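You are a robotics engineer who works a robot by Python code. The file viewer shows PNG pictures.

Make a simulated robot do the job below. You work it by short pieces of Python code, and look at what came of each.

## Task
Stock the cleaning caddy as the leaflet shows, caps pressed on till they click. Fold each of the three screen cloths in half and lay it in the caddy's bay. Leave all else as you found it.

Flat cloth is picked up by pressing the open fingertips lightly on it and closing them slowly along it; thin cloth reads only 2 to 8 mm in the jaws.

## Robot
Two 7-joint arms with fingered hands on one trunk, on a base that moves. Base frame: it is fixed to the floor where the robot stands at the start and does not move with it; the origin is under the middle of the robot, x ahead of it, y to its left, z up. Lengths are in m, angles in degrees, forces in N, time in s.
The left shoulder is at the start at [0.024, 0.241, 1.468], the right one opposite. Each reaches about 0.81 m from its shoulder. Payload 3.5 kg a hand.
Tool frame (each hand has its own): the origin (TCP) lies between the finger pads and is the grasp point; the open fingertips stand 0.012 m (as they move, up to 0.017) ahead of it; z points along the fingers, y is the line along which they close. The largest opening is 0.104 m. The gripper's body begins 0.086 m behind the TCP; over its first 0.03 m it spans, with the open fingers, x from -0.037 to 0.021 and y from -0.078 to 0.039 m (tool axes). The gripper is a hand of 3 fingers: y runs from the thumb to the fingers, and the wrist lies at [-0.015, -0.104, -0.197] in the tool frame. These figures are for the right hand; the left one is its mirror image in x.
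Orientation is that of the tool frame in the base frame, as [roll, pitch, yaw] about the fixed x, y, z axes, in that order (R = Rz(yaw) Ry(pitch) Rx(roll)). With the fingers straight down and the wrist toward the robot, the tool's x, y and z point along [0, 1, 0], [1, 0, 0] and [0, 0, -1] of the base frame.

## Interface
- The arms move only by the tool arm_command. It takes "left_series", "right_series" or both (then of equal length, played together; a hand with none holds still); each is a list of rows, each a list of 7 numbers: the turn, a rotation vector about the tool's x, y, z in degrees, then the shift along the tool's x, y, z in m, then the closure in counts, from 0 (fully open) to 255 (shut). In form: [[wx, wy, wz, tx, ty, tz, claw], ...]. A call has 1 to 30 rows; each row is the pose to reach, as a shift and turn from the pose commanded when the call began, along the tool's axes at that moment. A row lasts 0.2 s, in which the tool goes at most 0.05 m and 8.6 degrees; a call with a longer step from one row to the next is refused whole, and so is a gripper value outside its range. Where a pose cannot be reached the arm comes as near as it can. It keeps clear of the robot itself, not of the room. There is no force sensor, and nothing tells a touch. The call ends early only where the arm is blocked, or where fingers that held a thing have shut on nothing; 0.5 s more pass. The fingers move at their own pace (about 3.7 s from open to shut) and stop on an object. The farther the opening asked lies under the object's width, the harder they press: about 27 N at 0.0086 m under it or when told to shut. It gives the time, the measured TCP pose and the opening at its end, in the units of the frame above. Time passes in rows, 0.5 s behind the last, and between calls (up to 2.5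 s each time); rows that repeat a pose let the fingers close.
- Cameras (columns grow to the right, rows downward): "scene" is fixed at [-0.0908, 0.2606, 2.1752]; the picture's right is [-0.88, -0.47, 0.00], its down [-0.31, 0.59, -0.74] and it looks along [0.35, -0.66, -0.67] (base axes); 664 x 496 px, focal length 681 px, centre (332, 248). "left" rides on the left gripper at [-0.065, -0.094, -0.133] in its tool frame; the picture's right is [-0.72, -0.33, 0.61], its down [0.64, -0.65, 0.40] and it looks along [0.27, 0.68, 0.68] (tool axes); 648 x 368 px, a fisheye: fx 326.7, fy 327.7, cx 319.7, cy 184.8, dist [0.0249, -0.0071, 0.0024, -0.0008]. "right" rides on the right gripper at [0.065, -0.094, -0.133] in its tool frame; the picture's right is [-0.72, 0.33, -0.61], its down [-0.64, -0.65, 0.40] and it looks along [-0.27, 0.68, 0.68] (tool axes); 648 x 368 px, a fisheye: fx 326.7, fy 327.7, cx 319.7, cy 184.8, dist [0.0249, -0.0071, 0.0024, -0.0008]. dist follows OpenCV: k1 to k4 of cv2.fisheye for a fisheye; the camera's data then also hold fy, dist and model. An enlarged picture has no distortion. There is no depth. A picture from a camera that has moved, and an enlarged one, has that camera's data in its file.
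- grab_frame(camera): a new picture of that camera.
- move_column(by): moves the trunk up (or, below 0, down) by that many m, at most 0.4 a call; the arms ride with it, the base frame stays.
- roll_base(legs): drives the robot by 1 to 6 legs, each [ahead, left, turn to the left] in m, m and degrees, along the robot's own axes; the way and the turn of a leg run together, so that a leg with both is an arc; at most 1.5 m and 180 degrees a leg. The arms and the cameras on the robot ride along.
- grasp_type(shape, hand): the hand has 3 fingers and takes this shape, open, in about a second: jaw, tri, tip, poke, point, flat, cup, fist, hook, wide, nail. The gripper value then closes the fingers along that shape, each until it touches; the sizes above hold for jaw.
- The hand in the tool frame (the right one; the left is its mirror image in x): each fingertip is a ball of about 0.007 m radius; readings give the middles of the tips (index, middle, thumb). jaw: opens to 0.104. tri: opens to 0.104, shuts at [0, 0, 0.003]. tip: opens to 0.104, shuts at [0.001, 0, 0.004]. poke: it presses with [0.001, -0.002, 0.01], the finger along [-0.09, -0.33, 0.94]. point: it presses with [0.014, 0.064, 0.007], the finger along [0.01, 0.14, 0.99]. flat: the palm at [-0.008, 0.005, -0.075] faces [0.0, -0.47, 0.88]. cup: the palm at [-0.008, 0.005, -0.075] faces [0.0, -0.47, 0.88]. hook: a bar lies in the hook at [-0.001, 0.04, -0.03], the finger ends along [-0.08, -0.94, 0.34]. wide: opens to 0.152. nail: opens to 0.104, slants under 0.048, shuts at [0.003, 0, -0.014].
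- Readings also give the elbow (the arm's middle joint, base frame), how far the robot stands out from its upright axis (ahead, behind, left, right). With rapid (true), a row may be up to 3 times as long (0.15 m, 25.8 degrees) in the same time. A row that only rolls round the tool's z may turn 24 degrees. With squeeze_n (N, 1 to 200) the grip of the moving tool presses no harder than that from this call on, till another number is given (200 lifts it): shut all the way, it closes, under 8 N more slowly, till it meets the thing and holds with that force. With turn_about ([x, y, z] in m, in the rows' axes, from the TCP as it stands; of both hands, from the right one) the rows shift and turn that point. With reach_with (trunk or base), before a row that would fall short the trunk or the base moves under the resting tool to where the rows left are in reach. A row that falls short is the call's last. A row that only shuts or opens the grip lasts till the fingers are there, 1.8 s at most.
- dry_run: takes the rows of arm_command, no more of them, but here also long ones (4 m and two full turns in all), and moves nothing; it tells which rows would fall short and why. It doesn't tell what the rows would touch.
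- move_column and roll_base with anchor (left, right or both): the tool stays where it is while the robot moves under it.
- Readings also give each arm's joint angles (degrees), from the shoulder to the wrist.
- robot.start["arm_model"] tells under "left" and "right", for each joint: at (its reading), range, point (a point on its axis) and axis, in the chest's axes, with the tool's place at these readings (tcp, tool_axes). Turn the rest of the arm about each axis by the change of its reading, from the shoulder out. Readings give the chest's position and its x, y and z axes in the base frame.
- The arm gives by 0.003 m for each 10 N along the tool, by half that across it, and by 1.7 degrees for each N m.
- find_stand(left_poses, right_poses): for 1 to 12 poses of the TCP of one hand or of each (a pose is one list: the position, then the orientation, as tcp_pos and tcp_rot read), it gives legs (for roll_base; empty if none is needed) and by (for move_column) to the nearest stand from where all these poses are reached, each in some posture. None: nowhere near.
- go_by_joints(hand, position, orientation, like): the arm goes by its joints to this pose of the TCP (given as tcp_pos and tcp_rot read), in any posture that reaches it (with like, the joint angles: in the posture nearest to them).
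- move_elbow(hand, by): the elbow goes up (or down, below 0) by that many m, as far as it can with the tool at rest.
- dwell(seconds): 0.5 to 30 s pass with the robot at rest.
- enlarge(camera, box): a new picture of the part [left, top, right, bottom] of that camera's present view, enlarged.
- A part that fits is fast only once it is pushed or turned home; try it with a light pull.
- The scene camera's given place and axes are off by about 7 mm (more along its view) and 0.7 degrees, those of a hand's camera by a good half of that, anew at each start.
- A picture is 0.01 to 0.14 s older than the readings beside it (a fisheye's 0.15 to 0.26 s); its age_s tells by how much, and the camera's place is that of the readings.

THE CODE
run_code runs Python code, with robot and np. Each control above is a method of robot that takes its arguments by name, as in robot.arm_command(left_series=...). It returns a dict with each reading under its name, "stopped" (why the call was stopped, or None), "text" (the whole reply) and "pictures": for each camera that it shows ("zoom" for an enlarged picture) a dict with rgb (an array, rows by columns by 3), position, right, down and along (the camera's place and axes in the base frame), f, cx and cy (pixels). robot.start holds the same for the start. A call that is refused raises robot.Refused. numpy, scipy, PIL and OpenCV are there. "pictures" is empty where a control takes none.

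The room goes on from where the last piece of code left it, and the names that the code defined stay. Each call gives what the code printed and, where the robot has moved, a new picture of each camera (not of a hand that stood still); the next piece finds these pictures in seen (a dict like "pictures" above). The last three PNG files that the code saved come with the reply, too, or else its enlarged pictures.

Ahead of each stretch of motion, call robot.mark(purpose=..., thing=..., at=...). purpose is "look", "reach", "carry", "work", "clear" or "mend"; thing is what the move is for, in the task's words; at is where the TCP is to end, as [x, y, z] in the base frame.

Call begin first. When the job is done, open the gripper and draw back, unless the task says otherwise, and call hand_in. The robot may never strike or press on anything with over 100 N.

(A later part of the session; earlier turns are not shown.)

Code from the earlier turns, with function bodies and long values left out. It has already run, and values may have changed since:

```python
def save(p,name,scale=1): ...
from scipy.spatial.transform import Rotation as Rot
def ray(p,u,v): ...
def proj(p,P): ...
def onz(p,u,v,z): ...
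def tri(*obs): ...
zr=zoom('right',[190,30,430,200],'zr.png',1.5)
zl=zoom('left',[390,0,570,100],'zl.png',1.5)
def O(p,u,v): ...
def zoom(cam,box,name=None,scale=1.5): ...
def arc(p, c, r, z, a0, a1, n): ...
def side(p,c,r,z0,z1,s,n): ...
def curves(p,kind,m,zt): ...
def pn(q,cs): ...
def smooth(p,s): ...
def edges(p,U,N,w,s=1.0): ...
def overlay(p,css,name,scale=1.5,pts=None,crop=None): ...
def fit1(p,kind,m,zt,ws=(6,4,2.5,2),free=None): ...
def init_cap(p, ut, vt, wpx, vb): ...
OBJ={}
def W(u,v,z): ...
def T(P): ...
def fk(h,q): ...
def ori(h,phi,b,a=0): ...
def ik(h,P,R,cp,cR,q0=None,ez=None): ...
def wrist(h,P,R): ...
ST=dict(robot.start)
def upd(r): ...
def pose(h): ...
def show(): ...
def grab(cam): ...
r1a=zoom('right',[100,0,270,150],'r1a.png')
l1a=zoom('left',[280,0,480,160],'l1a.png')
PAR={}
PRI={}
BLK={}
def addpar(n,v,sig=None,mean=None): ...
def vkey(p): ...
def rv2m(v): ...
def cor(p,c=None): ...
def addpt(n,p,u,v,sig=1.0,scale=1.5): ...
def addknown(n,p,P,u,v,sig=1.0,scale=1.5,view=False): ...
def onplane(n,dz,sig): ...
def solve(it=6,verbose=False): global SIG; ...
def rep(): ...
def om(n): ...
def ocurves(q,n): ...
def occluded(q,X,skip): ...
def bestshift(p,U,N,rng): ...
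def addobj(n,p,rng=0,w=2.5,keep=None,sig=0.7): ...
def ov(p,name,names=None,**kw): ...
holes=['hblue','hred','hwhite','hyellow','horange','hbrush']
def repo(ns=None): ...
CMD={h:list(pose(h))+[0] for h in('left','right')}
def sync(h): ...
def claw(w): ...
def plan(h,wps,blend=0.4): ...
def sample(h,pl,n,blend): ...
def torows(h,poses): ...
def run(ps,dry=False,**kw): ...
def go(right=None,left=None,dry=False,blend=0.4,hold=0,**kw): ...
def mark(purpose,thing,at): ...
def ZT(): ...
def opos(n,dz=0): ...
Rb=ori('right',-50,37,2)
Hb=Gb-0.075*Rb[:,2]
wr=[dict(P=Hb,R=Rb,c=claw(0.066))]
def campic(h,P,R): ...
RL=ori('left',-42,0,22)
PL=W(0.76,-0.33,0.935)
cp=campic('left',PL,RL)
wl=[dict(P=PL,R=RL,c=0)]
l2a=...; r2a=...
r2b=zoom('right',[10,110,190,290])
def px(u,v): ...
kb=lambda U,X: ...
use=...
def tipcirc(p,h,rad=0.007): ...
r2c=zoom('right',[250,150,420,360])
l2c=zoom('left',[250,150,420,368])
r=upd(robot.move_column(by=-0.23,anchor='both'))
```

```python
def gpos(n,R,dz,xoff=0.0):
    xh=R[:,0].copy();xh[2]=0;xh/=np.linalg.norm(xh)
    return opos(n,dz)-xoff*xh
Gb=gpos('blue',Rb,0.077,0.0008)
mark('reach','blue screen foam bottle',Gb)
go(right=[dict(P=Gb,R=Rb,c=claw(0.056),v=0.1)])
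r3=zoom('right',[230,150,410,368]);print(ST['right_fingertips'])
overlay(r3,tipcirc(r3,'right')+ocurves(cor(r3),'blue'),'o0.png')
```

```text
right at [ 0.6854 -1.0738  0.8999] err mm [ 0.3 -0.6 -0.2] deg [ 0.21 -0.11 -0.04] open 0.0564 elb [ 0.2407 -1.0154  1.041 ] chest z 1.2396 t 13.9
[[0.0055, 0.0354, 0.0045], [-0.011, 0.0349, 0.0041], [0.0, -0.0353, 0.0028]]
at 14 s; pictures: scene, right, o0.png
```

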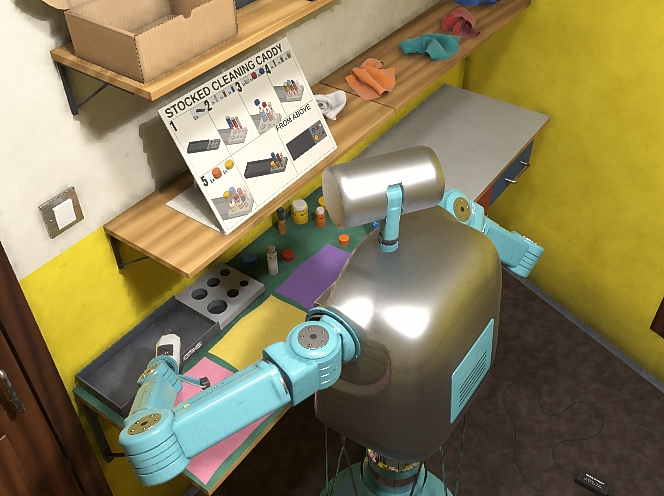

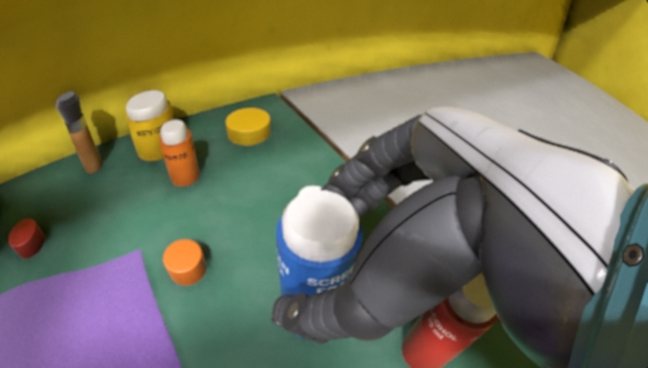

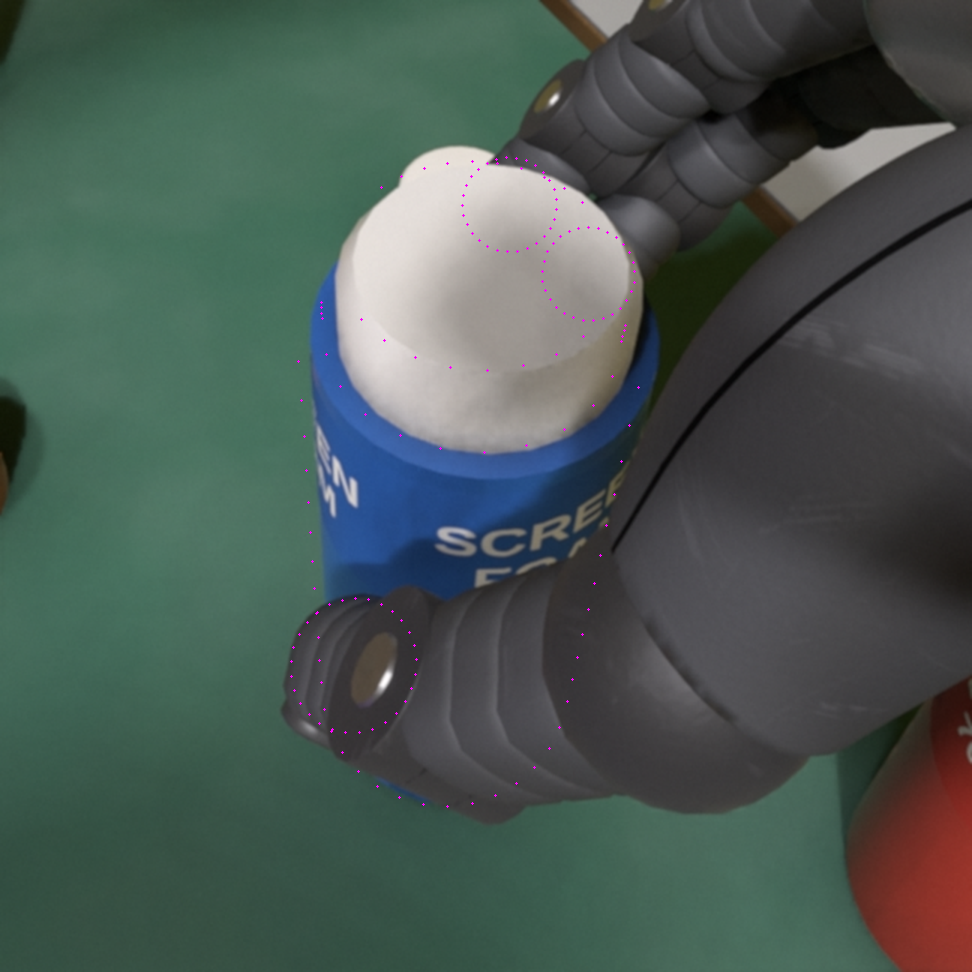

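```python
def vkey(p):
    if 'vk' not in p:
        p['vk']='v_'+p['cam']+'_%.4f_%.4f_%.4f'%tuple(p['position'])
        R=np.stack([p['right'],p['down'],p['along']],1);U,_,Vt=np.linalg.svd(R);p['R']=U@Vt
    if p['vk'] not in PAR: addpar(p['vk'],np.zeros(6),[1e-6]*6 if p['cam']=='scene' else [.0007]*3+[np.radians(.1)]*3)
    return p['vk']
for n in PAR:
    if n.startswith('v_') and 'scene' not in n: PRI[n]=(np.zeros(6),np.array([.0007]*3+[np.radians(.1)]*3))
r3b=zoom('right',[40,70,280,300])
ov(r3b,'o1.png')
k3=lambda U,X:(U[:,1]<px(590,0))&((U[:,0]<px(600,0))|(U[:,1]<px(400,0)))&~((U[:,0]<px(500,0))&(U[:,1]<px(200,0)))
use=[(r3,['blue']),(r3b,['orcap','yelcap','orange','yellow','brush'])]
for p,ns in use:
    for n in ns: print(n,addobj(n,p,rng=12,keep=k3 if n=='blue' else None),end='; ')
solve(5)
for p,ns in use:
    for n in ns: addobj(n,p,w=3,keep=k3 if n=='blue' else None)
solve(5);rep();repo(['blue','red','hblue'])
def vdelta(p):
    c=PAR[p['vk']];return T(p['R']@c[:3])*1000,T(np.degrees(p['R']@c[3:]))
for p in (zr,r1a,r2a,r3,zl,l1a,l2a): print(p['cam'],*vdelta(p))
ov(r3,'o0.png',['blue'])
```

```text
blue (array([9., 1.]), 36); orcap (array([4., 0.]), 44); yelcap (array([2., 0.]), 44); orange (array([ 3., -1.]), 73); yellow (array([3., 0.]), 58); brush (array([2., 0.]), 50); cost 329.0
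cost 336.8
scene [-3.6925  1.8661 -8.9521] [ 0.0172 -0.572   0.1124] +- [1.8796 1.3739 2.9951] [0.0386 0.0603 0.0559]
right [-1.538  -0.8447  3.0997] [-0.2867 -0.4569  0.1953] +- [0.6828 0.7986 1.5845] [0.0634 0.0752 0.0767]
left [ 1.466   1.0158 -6.9712] [0.3627 0.2327 0.2906] +- [1.2562 0.8148 1.4179] [0.0881 0.0833 0.0792]
zt [0.8222] [0.0013]
blue [ 0.6856 -1.0727] [0.0208 0.0941 0.0178 0.0157 0.106 ] [0.8809 0.9478]
red [ 0.6193 -1.1254] [0.0173 0.0756 0.0142 0.0122 0.0908] [0.9099 0.9924]
hblue [ 0.9375 -0.5717] [0.0219] [0.973 1.087]
right [-0.055   0.1538  0.2065] [ 0.0247 -0.0341  0.0337]
right [ 0.3109 -0.2736 -0.2673] [0.0788 0.0103 0.04  ]
right [-0.5481 -0.5699 -0.0298] [0.0229 0.0583 0.0017]
right [0.5423 0.8373 0.1105] [ 0.0104  0.0612 -0.0318]
left [ 0.3112 -0.2164  0.2214] [-0.0245 -0.0181 -0.0259]
left [ 0.0499  0.0344 -0.119 ] [ 0.0244  0.0287 -0.0035]
left [-0.2674  0.4317 -0.2278] [-0.0102 -0.013  -0.0131]
at 14 s; pictures: o1.png, o0.png
```

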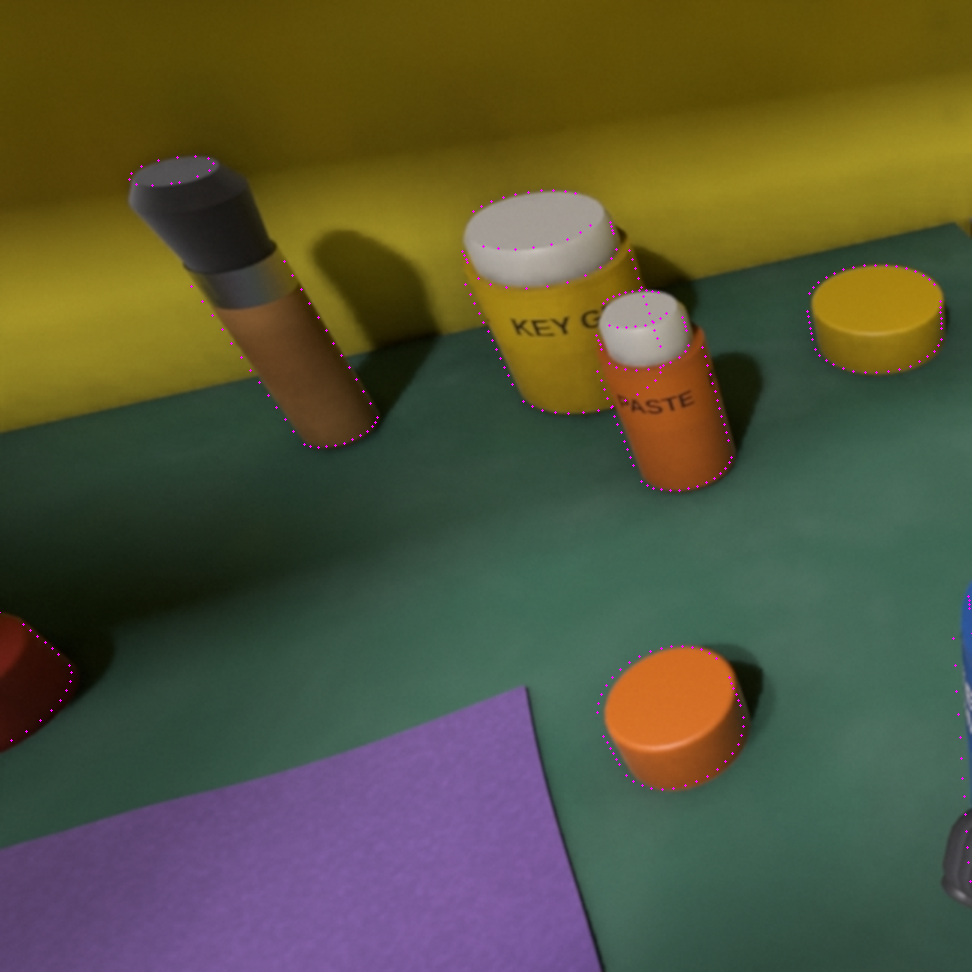

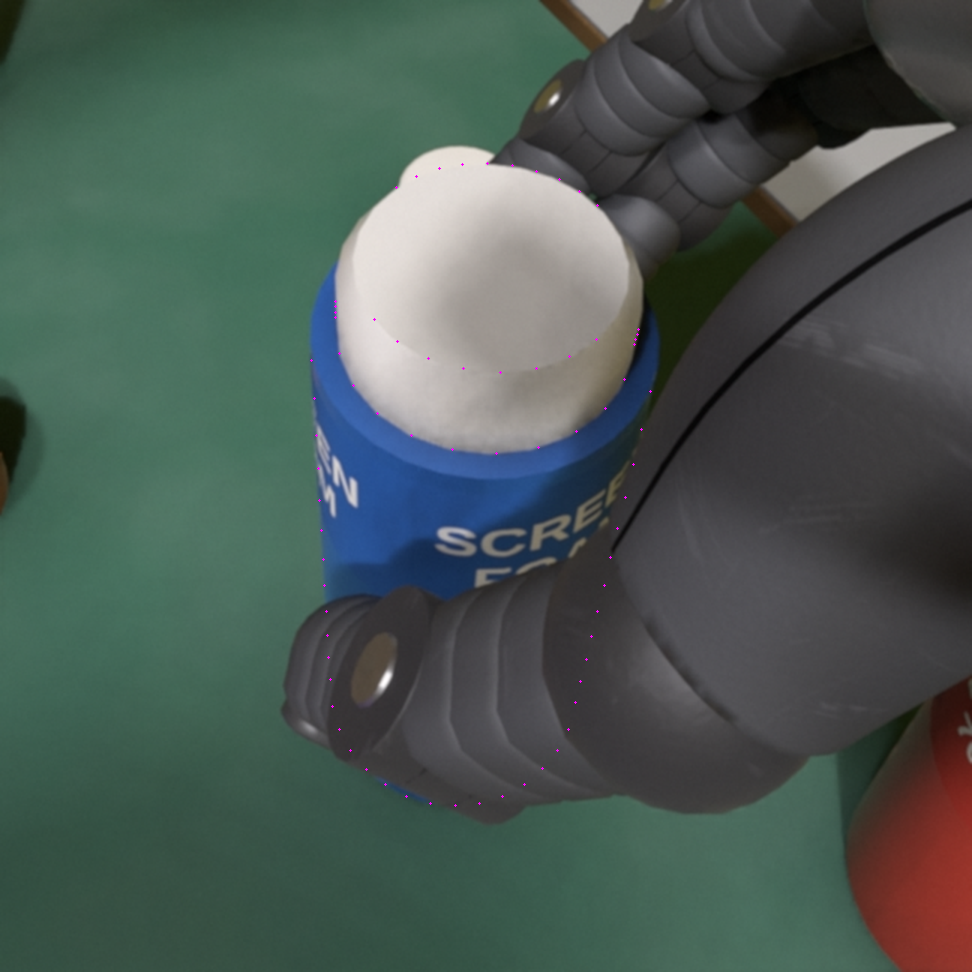

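```python
# fingertip constraints for the mounts
def tips_told(p,h,tips):
    s=1 if h=='right' else -1
    return None
Ph=np.array(W(0.652,-1.1001,0.9584));Rh=Rot.from_euler('xyz',[177.6,-36.8,33.4],degrees=True).as_matrix()
addknown('ri',r2c,Ph+Rh@np.array([0.0061,0.0406,0.0045]),452,188,sig=3)
addknown('rm',r2c,Ph+Rh@np.array([-0.0109,0.0402,0.0044]),533,258,sig=3)
Ph=np.array(W(0.7602,-0.3303,0.935));Rh=Rot.from_euler('xyz',[158.0,0.1,40.4],degrees=True).as_matrix()
addknown('li',l2c,Ph+Rh@np.array([-0.006,0.0583,0.0029]),351,102,sig=4)
addknown('lm',l2c,Ph+Rh@np.array([0.0105,0.0595,0.0041]),285,169,sig=4)
solve(4);rep()
def truepose(p,P=None,R=None):
    if P is None: P,R=pose(p['cam'])
    c=PAR[vkey(p)];dR=rv2m(p['R']@c[3:]);o=np.array(p['position'])
    return o+p['R']@c[:3]+dR@(P-o),dR@R
def hframe(R):
    x=R[:,0].copy();y=R[:,1].copy();y[2]=0;y/=np.linalg.norm(y);x=np.cross([0,0,1],y)
    if x@R[:,0]<0: x=-x
    return np.stack([x,y,[0,0,1]],1)
Pt,Rt=truepose(r3);Hf=hframe(Rt)
print('bottle rel TCP (x,y)',Hf.T@(opos('blue',0.077)-Pt)*1000)
print('tips',(np.array(ST['right_fingertips'])@Rt.T)@Hf*1000)
```

```text
cost 339.7
scene [ -3.3597   1.8202 -10.9383] [ 0.018  -0.5873  0.0924] +- [1.8319 1.3166 2.1016] [0.0382 0.0558 0.0514]
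right [-1.601  -1.265   2.4711] [-0.2744 -0.472   0.1743] +- [0.4336 0.4277 1.1686] [0.0619 0.0726 0.0735]
left [ 0.8775  1.6761 -7.5302] [0.3397 0.2238 0.2699] +- [0.6635 0.5856 1.1278] [0.0856 0.0823 0.0763]
zt [0.8225] [0.0009]
bottle rel TCP (x,y) [ 0.1099 -0.4096 -0.1994]
tips [[  7.1015  35.39     0.8823]
 [ -6.2865  35.2021  -8.7814]
 [  1.6921 -35.2095  -3.3703]]
at 14 s; pictures: none, as the robot has not moved
```

```python
def grip(h,c=255,sq=10,dP=None,n=1):
    P,R,_=CMD[h];P=P if dP is None else P+dP
    ps=[(P,R,CMD[h][2])]*(1 if dP is not None else 0)+[(P,R,c)]*n
    return run({h:ps},squeeze_n=sq)
mark('reach','blue screen foam bottle',Gb)
r=grip('right',255,10,Hf@np.array([-0.0005,-0.0008,0]))
print(ST['right_fingertips'])
r4=zoom('right',[230,150,410,368])
ov(r4,'o0.png',['blue'])
```

```text
right at [ 0.6848 -1.073   0.8997] err mm [ 0.6 -0.2 -0.4] deg [ 0.21 -0.11 -0.04] open 0.0365 elb [ 0.2407 -1.0154  1.04  ] chest z 1.2396 t 15.8
[[0.006, 0.0235, 0.0042], [-0.0108, 0.024, 0.0035], [-0.0007, -0.0269, 0.0031]]
at 16 s; pictures: scene, right, o0.png
```

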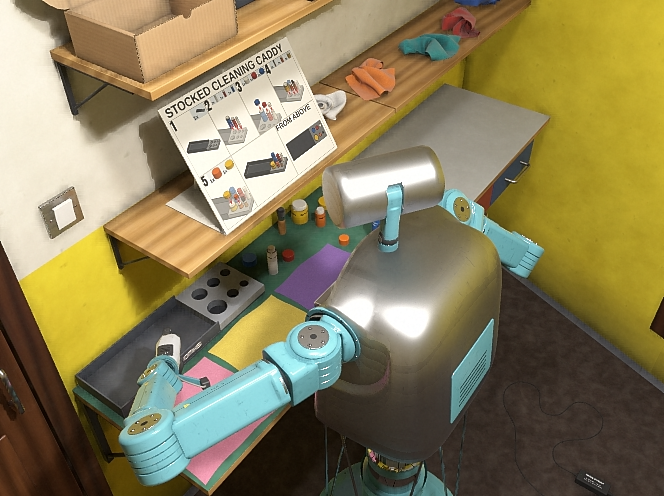

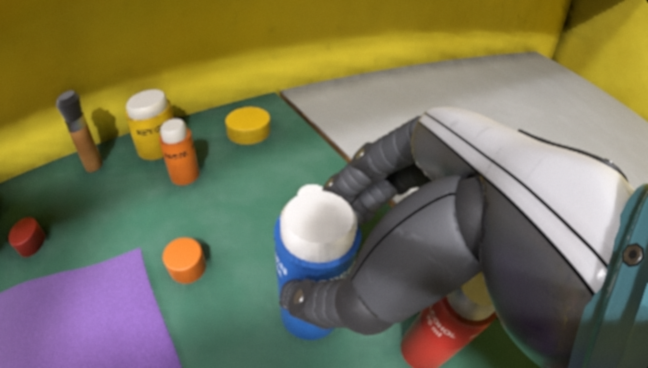

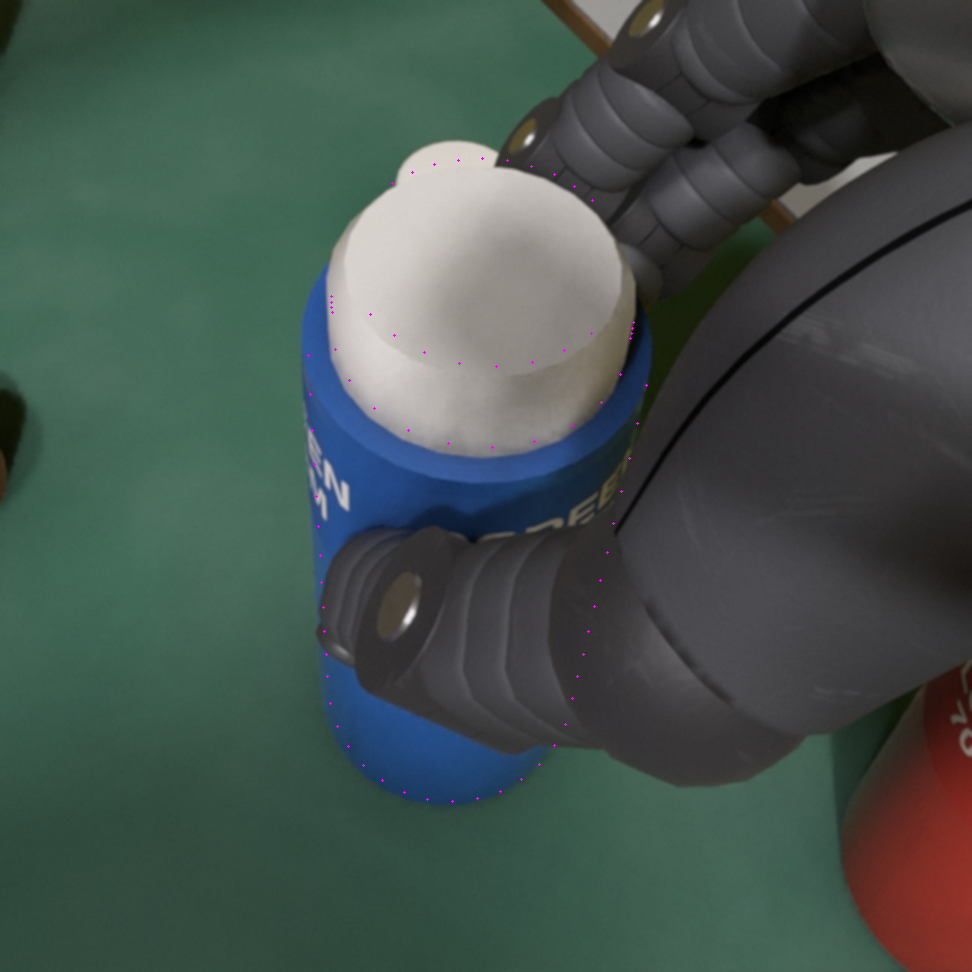

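```python
OBJ['blue']['gone']=True
P0=CMD['right'][0].copy()
zc_=P0[2]+0.045
A=W(0.86,-0.575,zc_)
wp=[dict(P=P0+[0,0,0.035],v=0.12),dict(P=W(0.72,-0.85,zc_+.003),v=0.22),dict(P=W(0.78,-0.65,zc_+.003),v=0.22),dict(P=A,v=0.15)]
r=go(right=wp,dry=True)
if 'every row' in r['text']:
    mark('carry','blue screen foam bottle',opos('hblue',0.082))
    go(right=wp);show()
```

```text
17 rows: every row is in reach
right fingertips at the last pose, as now bent (base frame): [[0.791, -0.706, 0.946], [0.779, -0.713, 0.936], [0.759, -0.666, 0.942]]
right at [ 0.8598 -0.5752  0.9446] err mm [-0.2 -0.2 -0.5] deg [0.39 0.17 0.1 ] open 0.0351 elb [ 0.538  -0.7888  0.989 ] chest z 1.2379 t 19.7
left T [ 0.7604 -0.3307  0.9349] rot [158.0, 0.1, 40.0] open 0.1037 q [97.2, 74.5, -124.3, 116.7, 16.5, -3.3, 59.2] elb [ 0.456  -0.0541  1.222 ]
right T [ 0.8598 -0.5752  0.9446] rot [178.0, -37.1, 33.3] open 0.0351 q [37.4, -1.5, -48.6, 95.8, -22.3, -91.5, 107.0] elb [ 0.538  -0.7888  0.989 ]
t 19.7 base [0.2233, -0.6158, -6.9] chest [ 0.3414 -0.5813  1.2379] [0.59, 0.24, 0.6, 0.3]
at 20 s; pictures: scene, right
```

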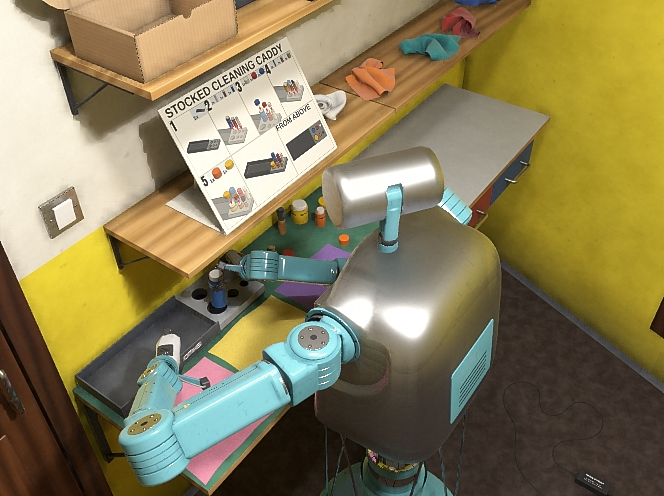

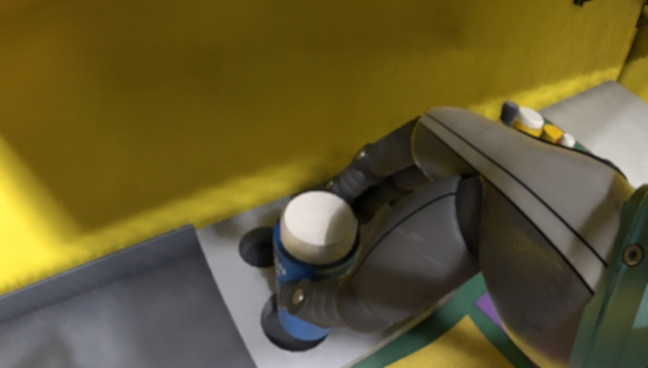

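```python
L5=grab('left');save(L5,'L5.png',1.5)
r5=zoom('right',[200,165,400,368],'r5.png')
s5=zoom('scene',[185,235,305,325],'s5.png')
l5=zoom('left',[300,0,470,160])
```

```text
at 20 s; pictures: L5.png, r5.png, s5.png
```

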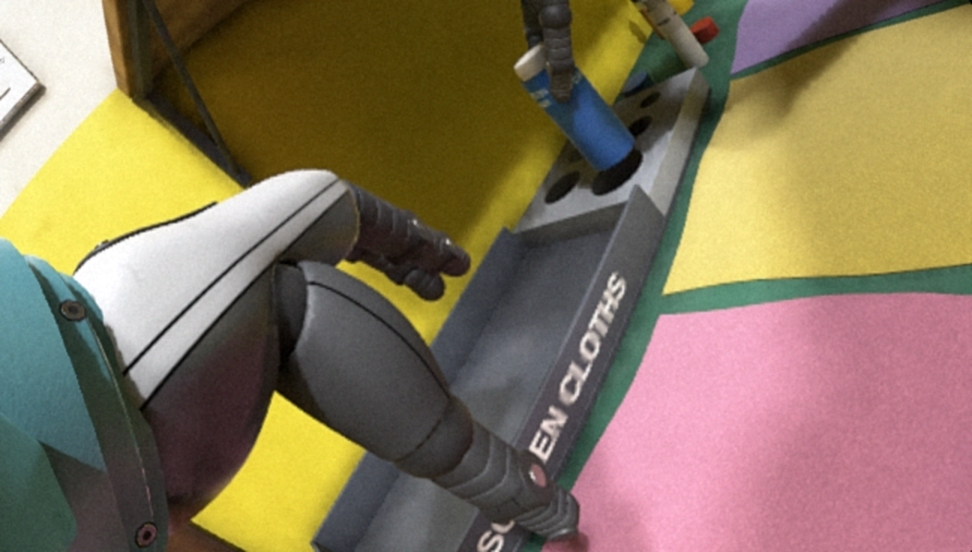

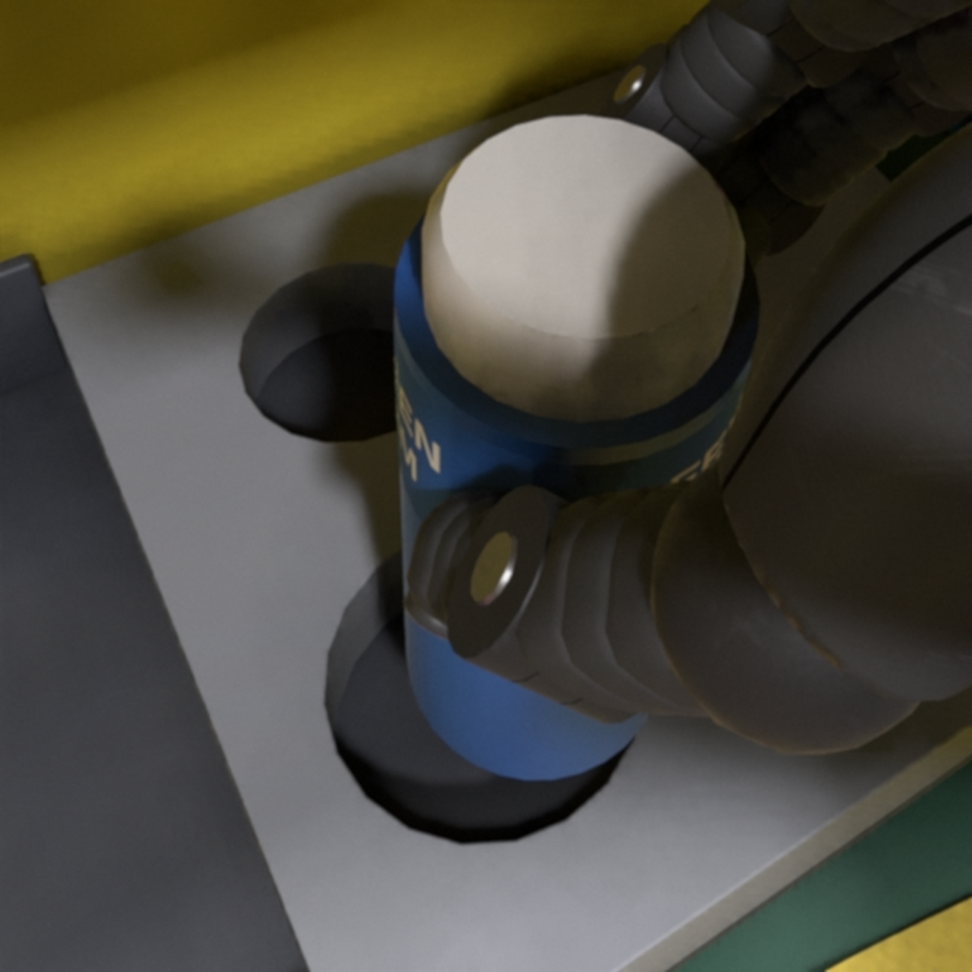

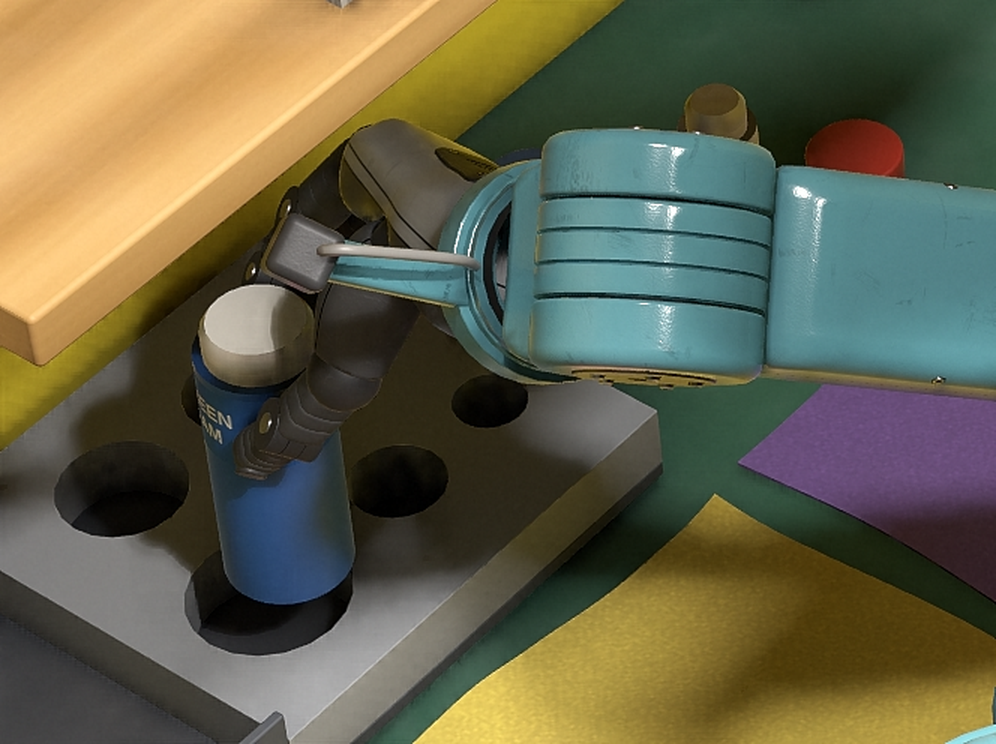

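```python
r5b=zoom('right',[310,95,500,240],'r5b.png')
l5b=zoom('left',[330,0,430,80],'l5b.png')
l5c=zoom('left',[300,0,620,60],'l5c.png')
```

```text
at 20 s; pictures: r5b.png, l5b.png, l5c.png
```

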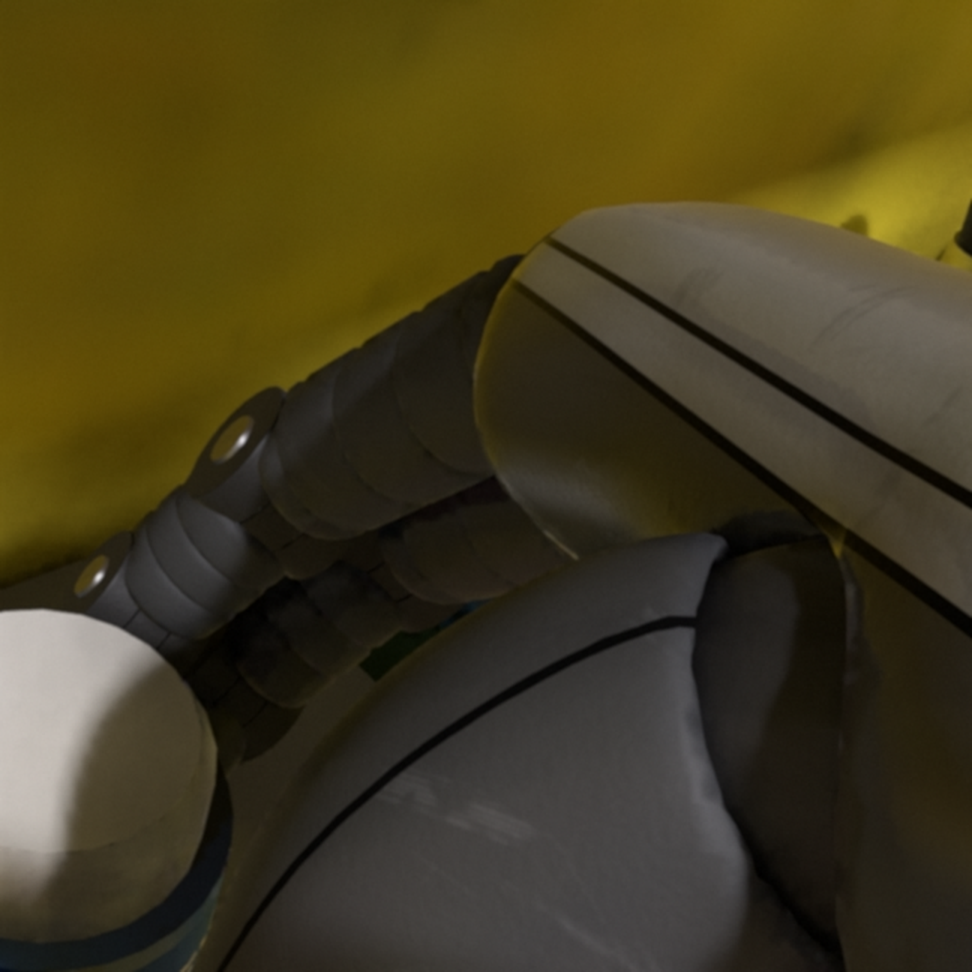

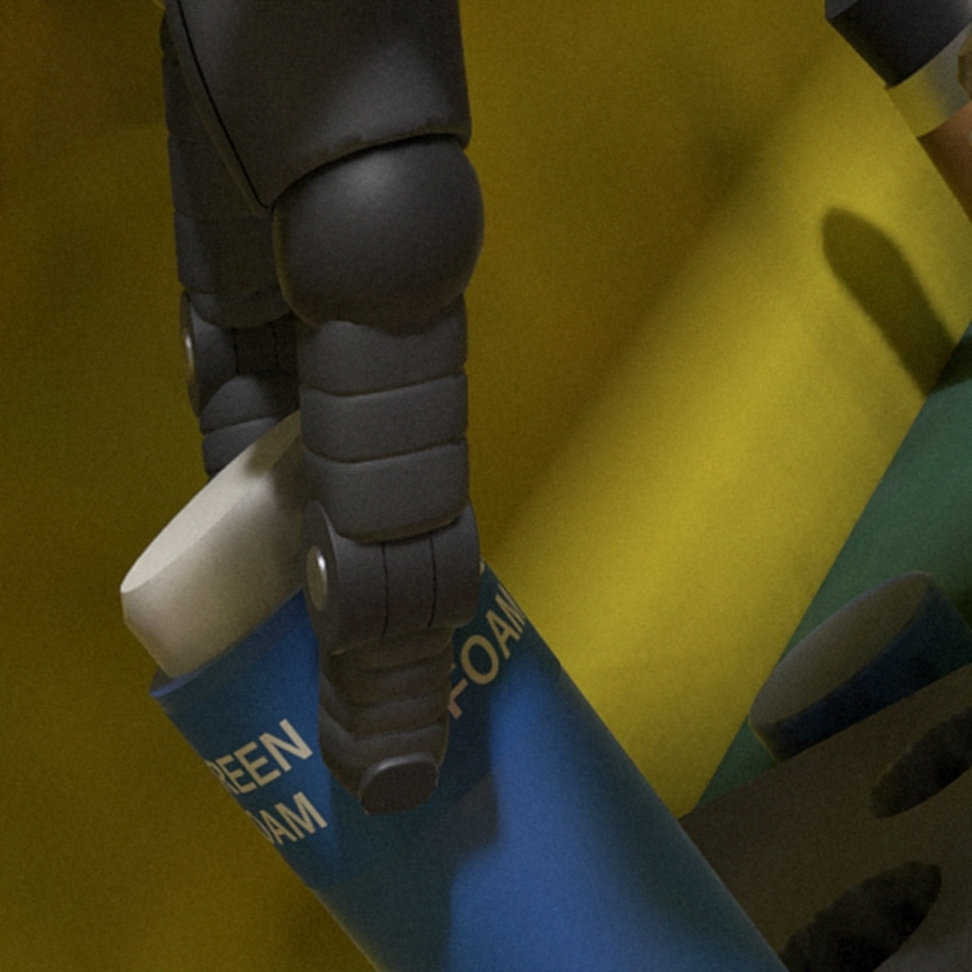

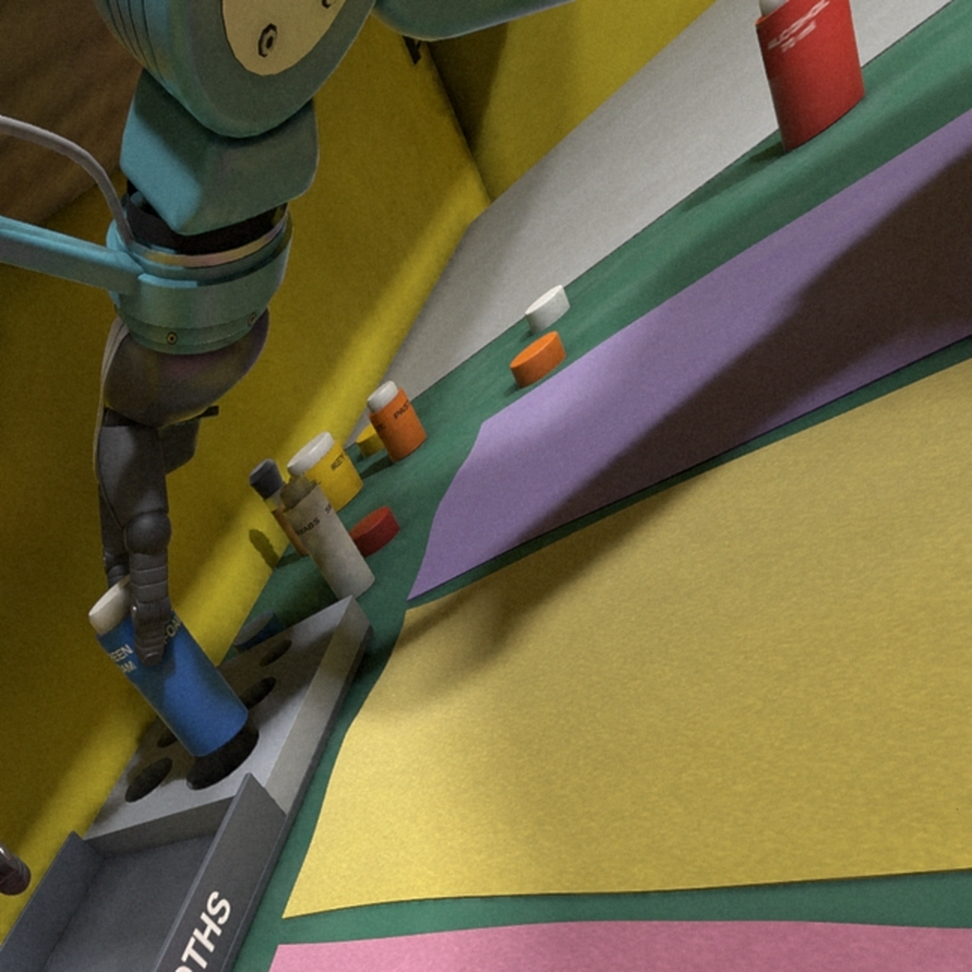

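```python
Pn,Rn=pose('right')
def tool(X): return Rn.T@(X-Pn)
def OC(p,u,v): return (cor(p),(u+.5)/1.5-.5,(v+.5)/1.5-.5)
for n,o in dict(thIP=[(r5,493,568),(s5,268,423),(l5b,317,577)],iPIP=[(r5b,233,439),(s5,287,206),(l5b,186,352)],iDIP=[(r5,630,84),(s5,252,269)],thMCP=[(r5,790,590),(l5b,378,230),(s5,345,378)],nail=[(l5b,400,784),(s5,250,470),(r5,425,615)]).items():
    X,e=tri(*[OC(*a) for a in o]);print(n,tool(X),e)
print(ST['right_fingertips'])
```

```text
thIP [ 0.0093 -0.0374 -0.018 ] [0.0001, 0.0005, 0.0005]
iPIP [ 0.0173  0.037  -0.0359] [0.0004, 0.0004, 0.0004]
iDIP [ 0.0165  0.0277 -0.0146] [0.0002, 0.0002]
thMCP [ 0.0023 -0.0416 -0.0523] [0.0006, 0.0003, 0.0008]
nail [ 0.0008 -0.0335  0.0076] [0.0008, 0.0006, 0.0011]
[[0.006, 0.0235, 0.0042], [-0.0108, 0.024, 0.0035], [0.0008, -0.0277, 0.0028]]
at 20 s; pictures: none, as the robot has not moved
```

```python
def capsules(tips,shape='jaw'):
    ti,tm,tt=[np.array(t,float) for t in tips];C=[]
    for t,mx,ex in((ti,0.008,0.0),(tm,-0.013,0.004)):
        if shape=='tip' and t is tm: continue
        s=(t[1]-0.024)
        D=t+[0.001,0.0045+ex*.6-0.0*s,-0.019];Pp=t+[0.001,0.0135+ex-0.2*s,-0.040];M=np.array([mx,0.025,-0.080])
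        C+=[(t,D,0.008),(D,Pp,0.0092),(Pp,M,0.0105)]
    s=(-tt[1]-0.0277)
    I=tt+[0,-0.010+0.3*s,-0.021];M=np.array([0,-0.040-0.1*s,-0.052])
    C+=[(tt,I,0.009),(I,M,0.0105),(M,M+[0,0,-.001],0.0135),(M+[0,.008,-.012],np.array([0,-0.025,-0.095]),0.016),(np.array([0,0.02,-0.09]),np.array([-0.005,-0.05,-0.13]),0.024),(np.array([-0.018,0.015,-0.088]),np.array([-0.018,-0.04,-0.13]),0.016)]
    return C
def wcaps(P,R,tips,shape='jaw'): return [(P+R@a,P+R@b,r) for a,b,r in capsules(tips,shape)]
def handocc(q,X,caps,marg=0.0015):
    o=q['position'];occ=np.zeros(len(X),bool);d=X-o;L=np.linalg.norm(d,axis=1);d=d/L[:,None]
    for a,b,r in caps:
        for t in np.linspace(0,1,max(2,int(np.linalg.norm(b-a)/0.003))):
            c=a+(b-a)*t-o;s=d@c;dist=np.sqrt(np.maximum(c@c-s*s,0))
            occ|=(dist<r+marg)&(s<L+0.002)&(s>0)
    return occ
def objcam(q,h):
    R=rv2m([h[3],h[4],0]);q2=dict(q);q2['position']=R.T@(q['position']-h[:3])
    for k_ in('right','down','along'): q2[k_]=R.T@q[k_]
    return q2,R
def hcurves(q,n,h):
    q2,R=objcam(q,h);m=om(n).copy();m[:2]=0
    cs=curves(q2,OBJ[n]['kind'],m,0.0)
    if OBJ[n]['kind']=='bottle': cs.append(arc(q2,[0,0],m[2],m[3]-OBJ[n].get('shd',0.0),-70,70,0+2)[:0]) if False else None
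    return [c@R.T+h[:3] for c in cs]
def heldocc(q,X,n,h):
    q2,R=objcam(q,h);Xo=(X-h[:3])@R;o=q2['position'];m=om(n);Rr=m[2]+0.001;H=m[-1]
    ts=np.linspace(0.3,1,500);S=o[None,None]+(Xo-o)[:,None]*ts[None,:,None]
    return ((np.hypot(S[...,0],S[...,1])<Rr)&(S[...,2]>-0.001)&(S[...,2]<H+0.001)).any(1)
def addheld(n,key,p,caps,rng=0,w=2.5,sig=0.8,keep=None):
    vk=vkey(p);q=cor(p);cs=hcurves(q,n,PAR[key]);U,N=pn(q,cs);X=np.concatenate(cs)
    vis=~handocc(q,X,caps)&~occluded(q,X,n)
    if keep is not None: vis&=keep(U,X)
    if vis.sum()<4: return
    s=bestshift(p,U[vis],N[vis],rng) if rng else np.zeros(2)
    E,ok=edges(p,U+s,N,w);ok&=vis
    def f():
        q=cor(p);return ((proj(q,np.concatenate(hcurves(q,n,PAR[key])))-E)*N).sum(1)[ok]/sig/1.5
    f.c0=0.7
    BLK[('held',key,id(p))]=([p['cam'],vk,key,'o_'+n],f)
    return s,int(ok.sum())
def predheld(n):
    P,R=pose('right');g=GR[n];B=P+R@g[0];ax=R@g[1];v=np.cross([0,0,1],ax)
    return np.r_[B,v[:2]]
GR={}
# in-hand pose at the grasp
Pg=W(0.6848,-1.073,0.8997);Rg=Rb
GR['blue']=(Rg.T@(opos('blue')-Pg),Rg.T@np.array([0,0,1.]))
def measure(n,key,pics,statics,rng=10,keep={}):
    caps=wcaps(*pose('right'),ST['right_fingertips'],ST['right_shape'])
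    if key not in PAR: addpar(key,predheld(n),[.004,.004,.002,.05,.05])
    for it,(rg,w) in enumerate(((rng,3),(0,3),(0,2))):
        out=[]
        for p in pics:
            out.append((p['cam'],addheld(n,key,p,caps,rg,w,keep=keep.get(id(p)))))
            kp=lambda U,X,p=p: ~handocc(cor(p),X,caps,0.003)&~heldocc(cor(p),X,n,PAR[key])
            for s in statics.get(p['cam'],[]): out.append((s,addobj(s,p,rng=min(rg,7),w=w,keep=kp)))
        if it==0: print(out)
        solve(4)
    h=PAR[key];print('base',T(h[:3]),'above table',round(h[2]-ZT(),4),'tilt(axis lean u,v deg)',np.degrees(T(rv2m([h[3],h[4],0])[:,2])[:2]),'sig',SIG[key][:3]*1000,np.degrees(SIG[key][3:]))
    P,R=pose('right');GR[n]=(R.T@(h[:3]-P),R.T@rv2m([h[3],h[4],0])[:,2])
    for i,p in enumerate(pics[:3]):
        q=cor(p);cs=hcurves(q,n,h)+[c for s in statics.get(p['cam'],[]) for c in ocurves(q,s)]
        cs=[c[~handocc(q,c,caps,0)] for c in cs];overlay(p,[c for c in cs if len(c)],f'o{i}.png')
import time;t0=time.time()
measure('blue','h_blue1',[r5,l5,s5],{'right':['hblue','hyellow'],'left':['hblue','hyellow','horange','hbrush']})
print(time.time()-t0);rep();repo(holes)
for p in (r5,l5): print(p['cam'],*vdelta(p))
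```

```text
[('right', (array([-2.,  9.]), 42)), ('hblue', (array([ 2., -3.]), 24)), ('hyellow', (array([ 3., -6.]), 18)), ('left', (array([-2.,  3.]), 60)), ('hblue', (array([ 0., -1.]), 36)), ('hyellow', (array([ 0., -1.]), 28)), ('horange', (array([-1.,  0.]), 23)), ('hbrush', (array([-1.,  0.]), 35)), ('scene', (array([-2.,  4.]), 60))]
cost 399.0
cost 388.6
cost 376.5
base [ 0.8603 -0.5716  0.8677] above table 0.0452 tilt(axis lean u,v deg) [-0.7415 -0.8624] sig [0.7081 0.6111 0.7584] [0.101 0.097]
3.5133378505706787
scene [-4.3621  3.4451 -9.3613] [ 0.067  -0.5566  0.1268] +- [1.6624 1.2246 1.9007] [0.0357 0.0507 0.0451]
right [-1.6932 -1.3854  2.4512] [-0.3185 -0.4318  0.1762] +- [0.3982 0.3993 1.0085] [0.0562 0.0649 0.0669]
left [ 0.9386  1.4412 -7.2811] [0.3482 0.2354 0.3055] +- [0.6136 0.5455 0.9966] [0.0757 0.0719 0.065 ]
zt [0.8225] [0.0008]
hblue [ 0.9376 -0.5716] [0.0219] [0.7585 0.6495]
hred [ 0.9381 -0.6265] [0.0185] [0.7453 0.6464]
hwhite [ 0.9385 -0.6744] [0.0145] [0.7371 0.6453]
hyellow [ 0.8659 -0.5651] [0.0268] [0.7137 0.6153]
horange [ 0.8663 -0.627 ] [0.0164] [0.7005 0.6111]
hbrush [ 0.8666 -0.6729] [0.0125] [0.6935 0.6081]
right [-0.0671  0.4397  0.3459] [0.004  0.1026 0.0175]
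left [-0.349   0.0749  0.082 ] [ 0.0362 -0.0082  0.006 ]
at 20 s; pictures: o0.png, o1.png, o2.png
```

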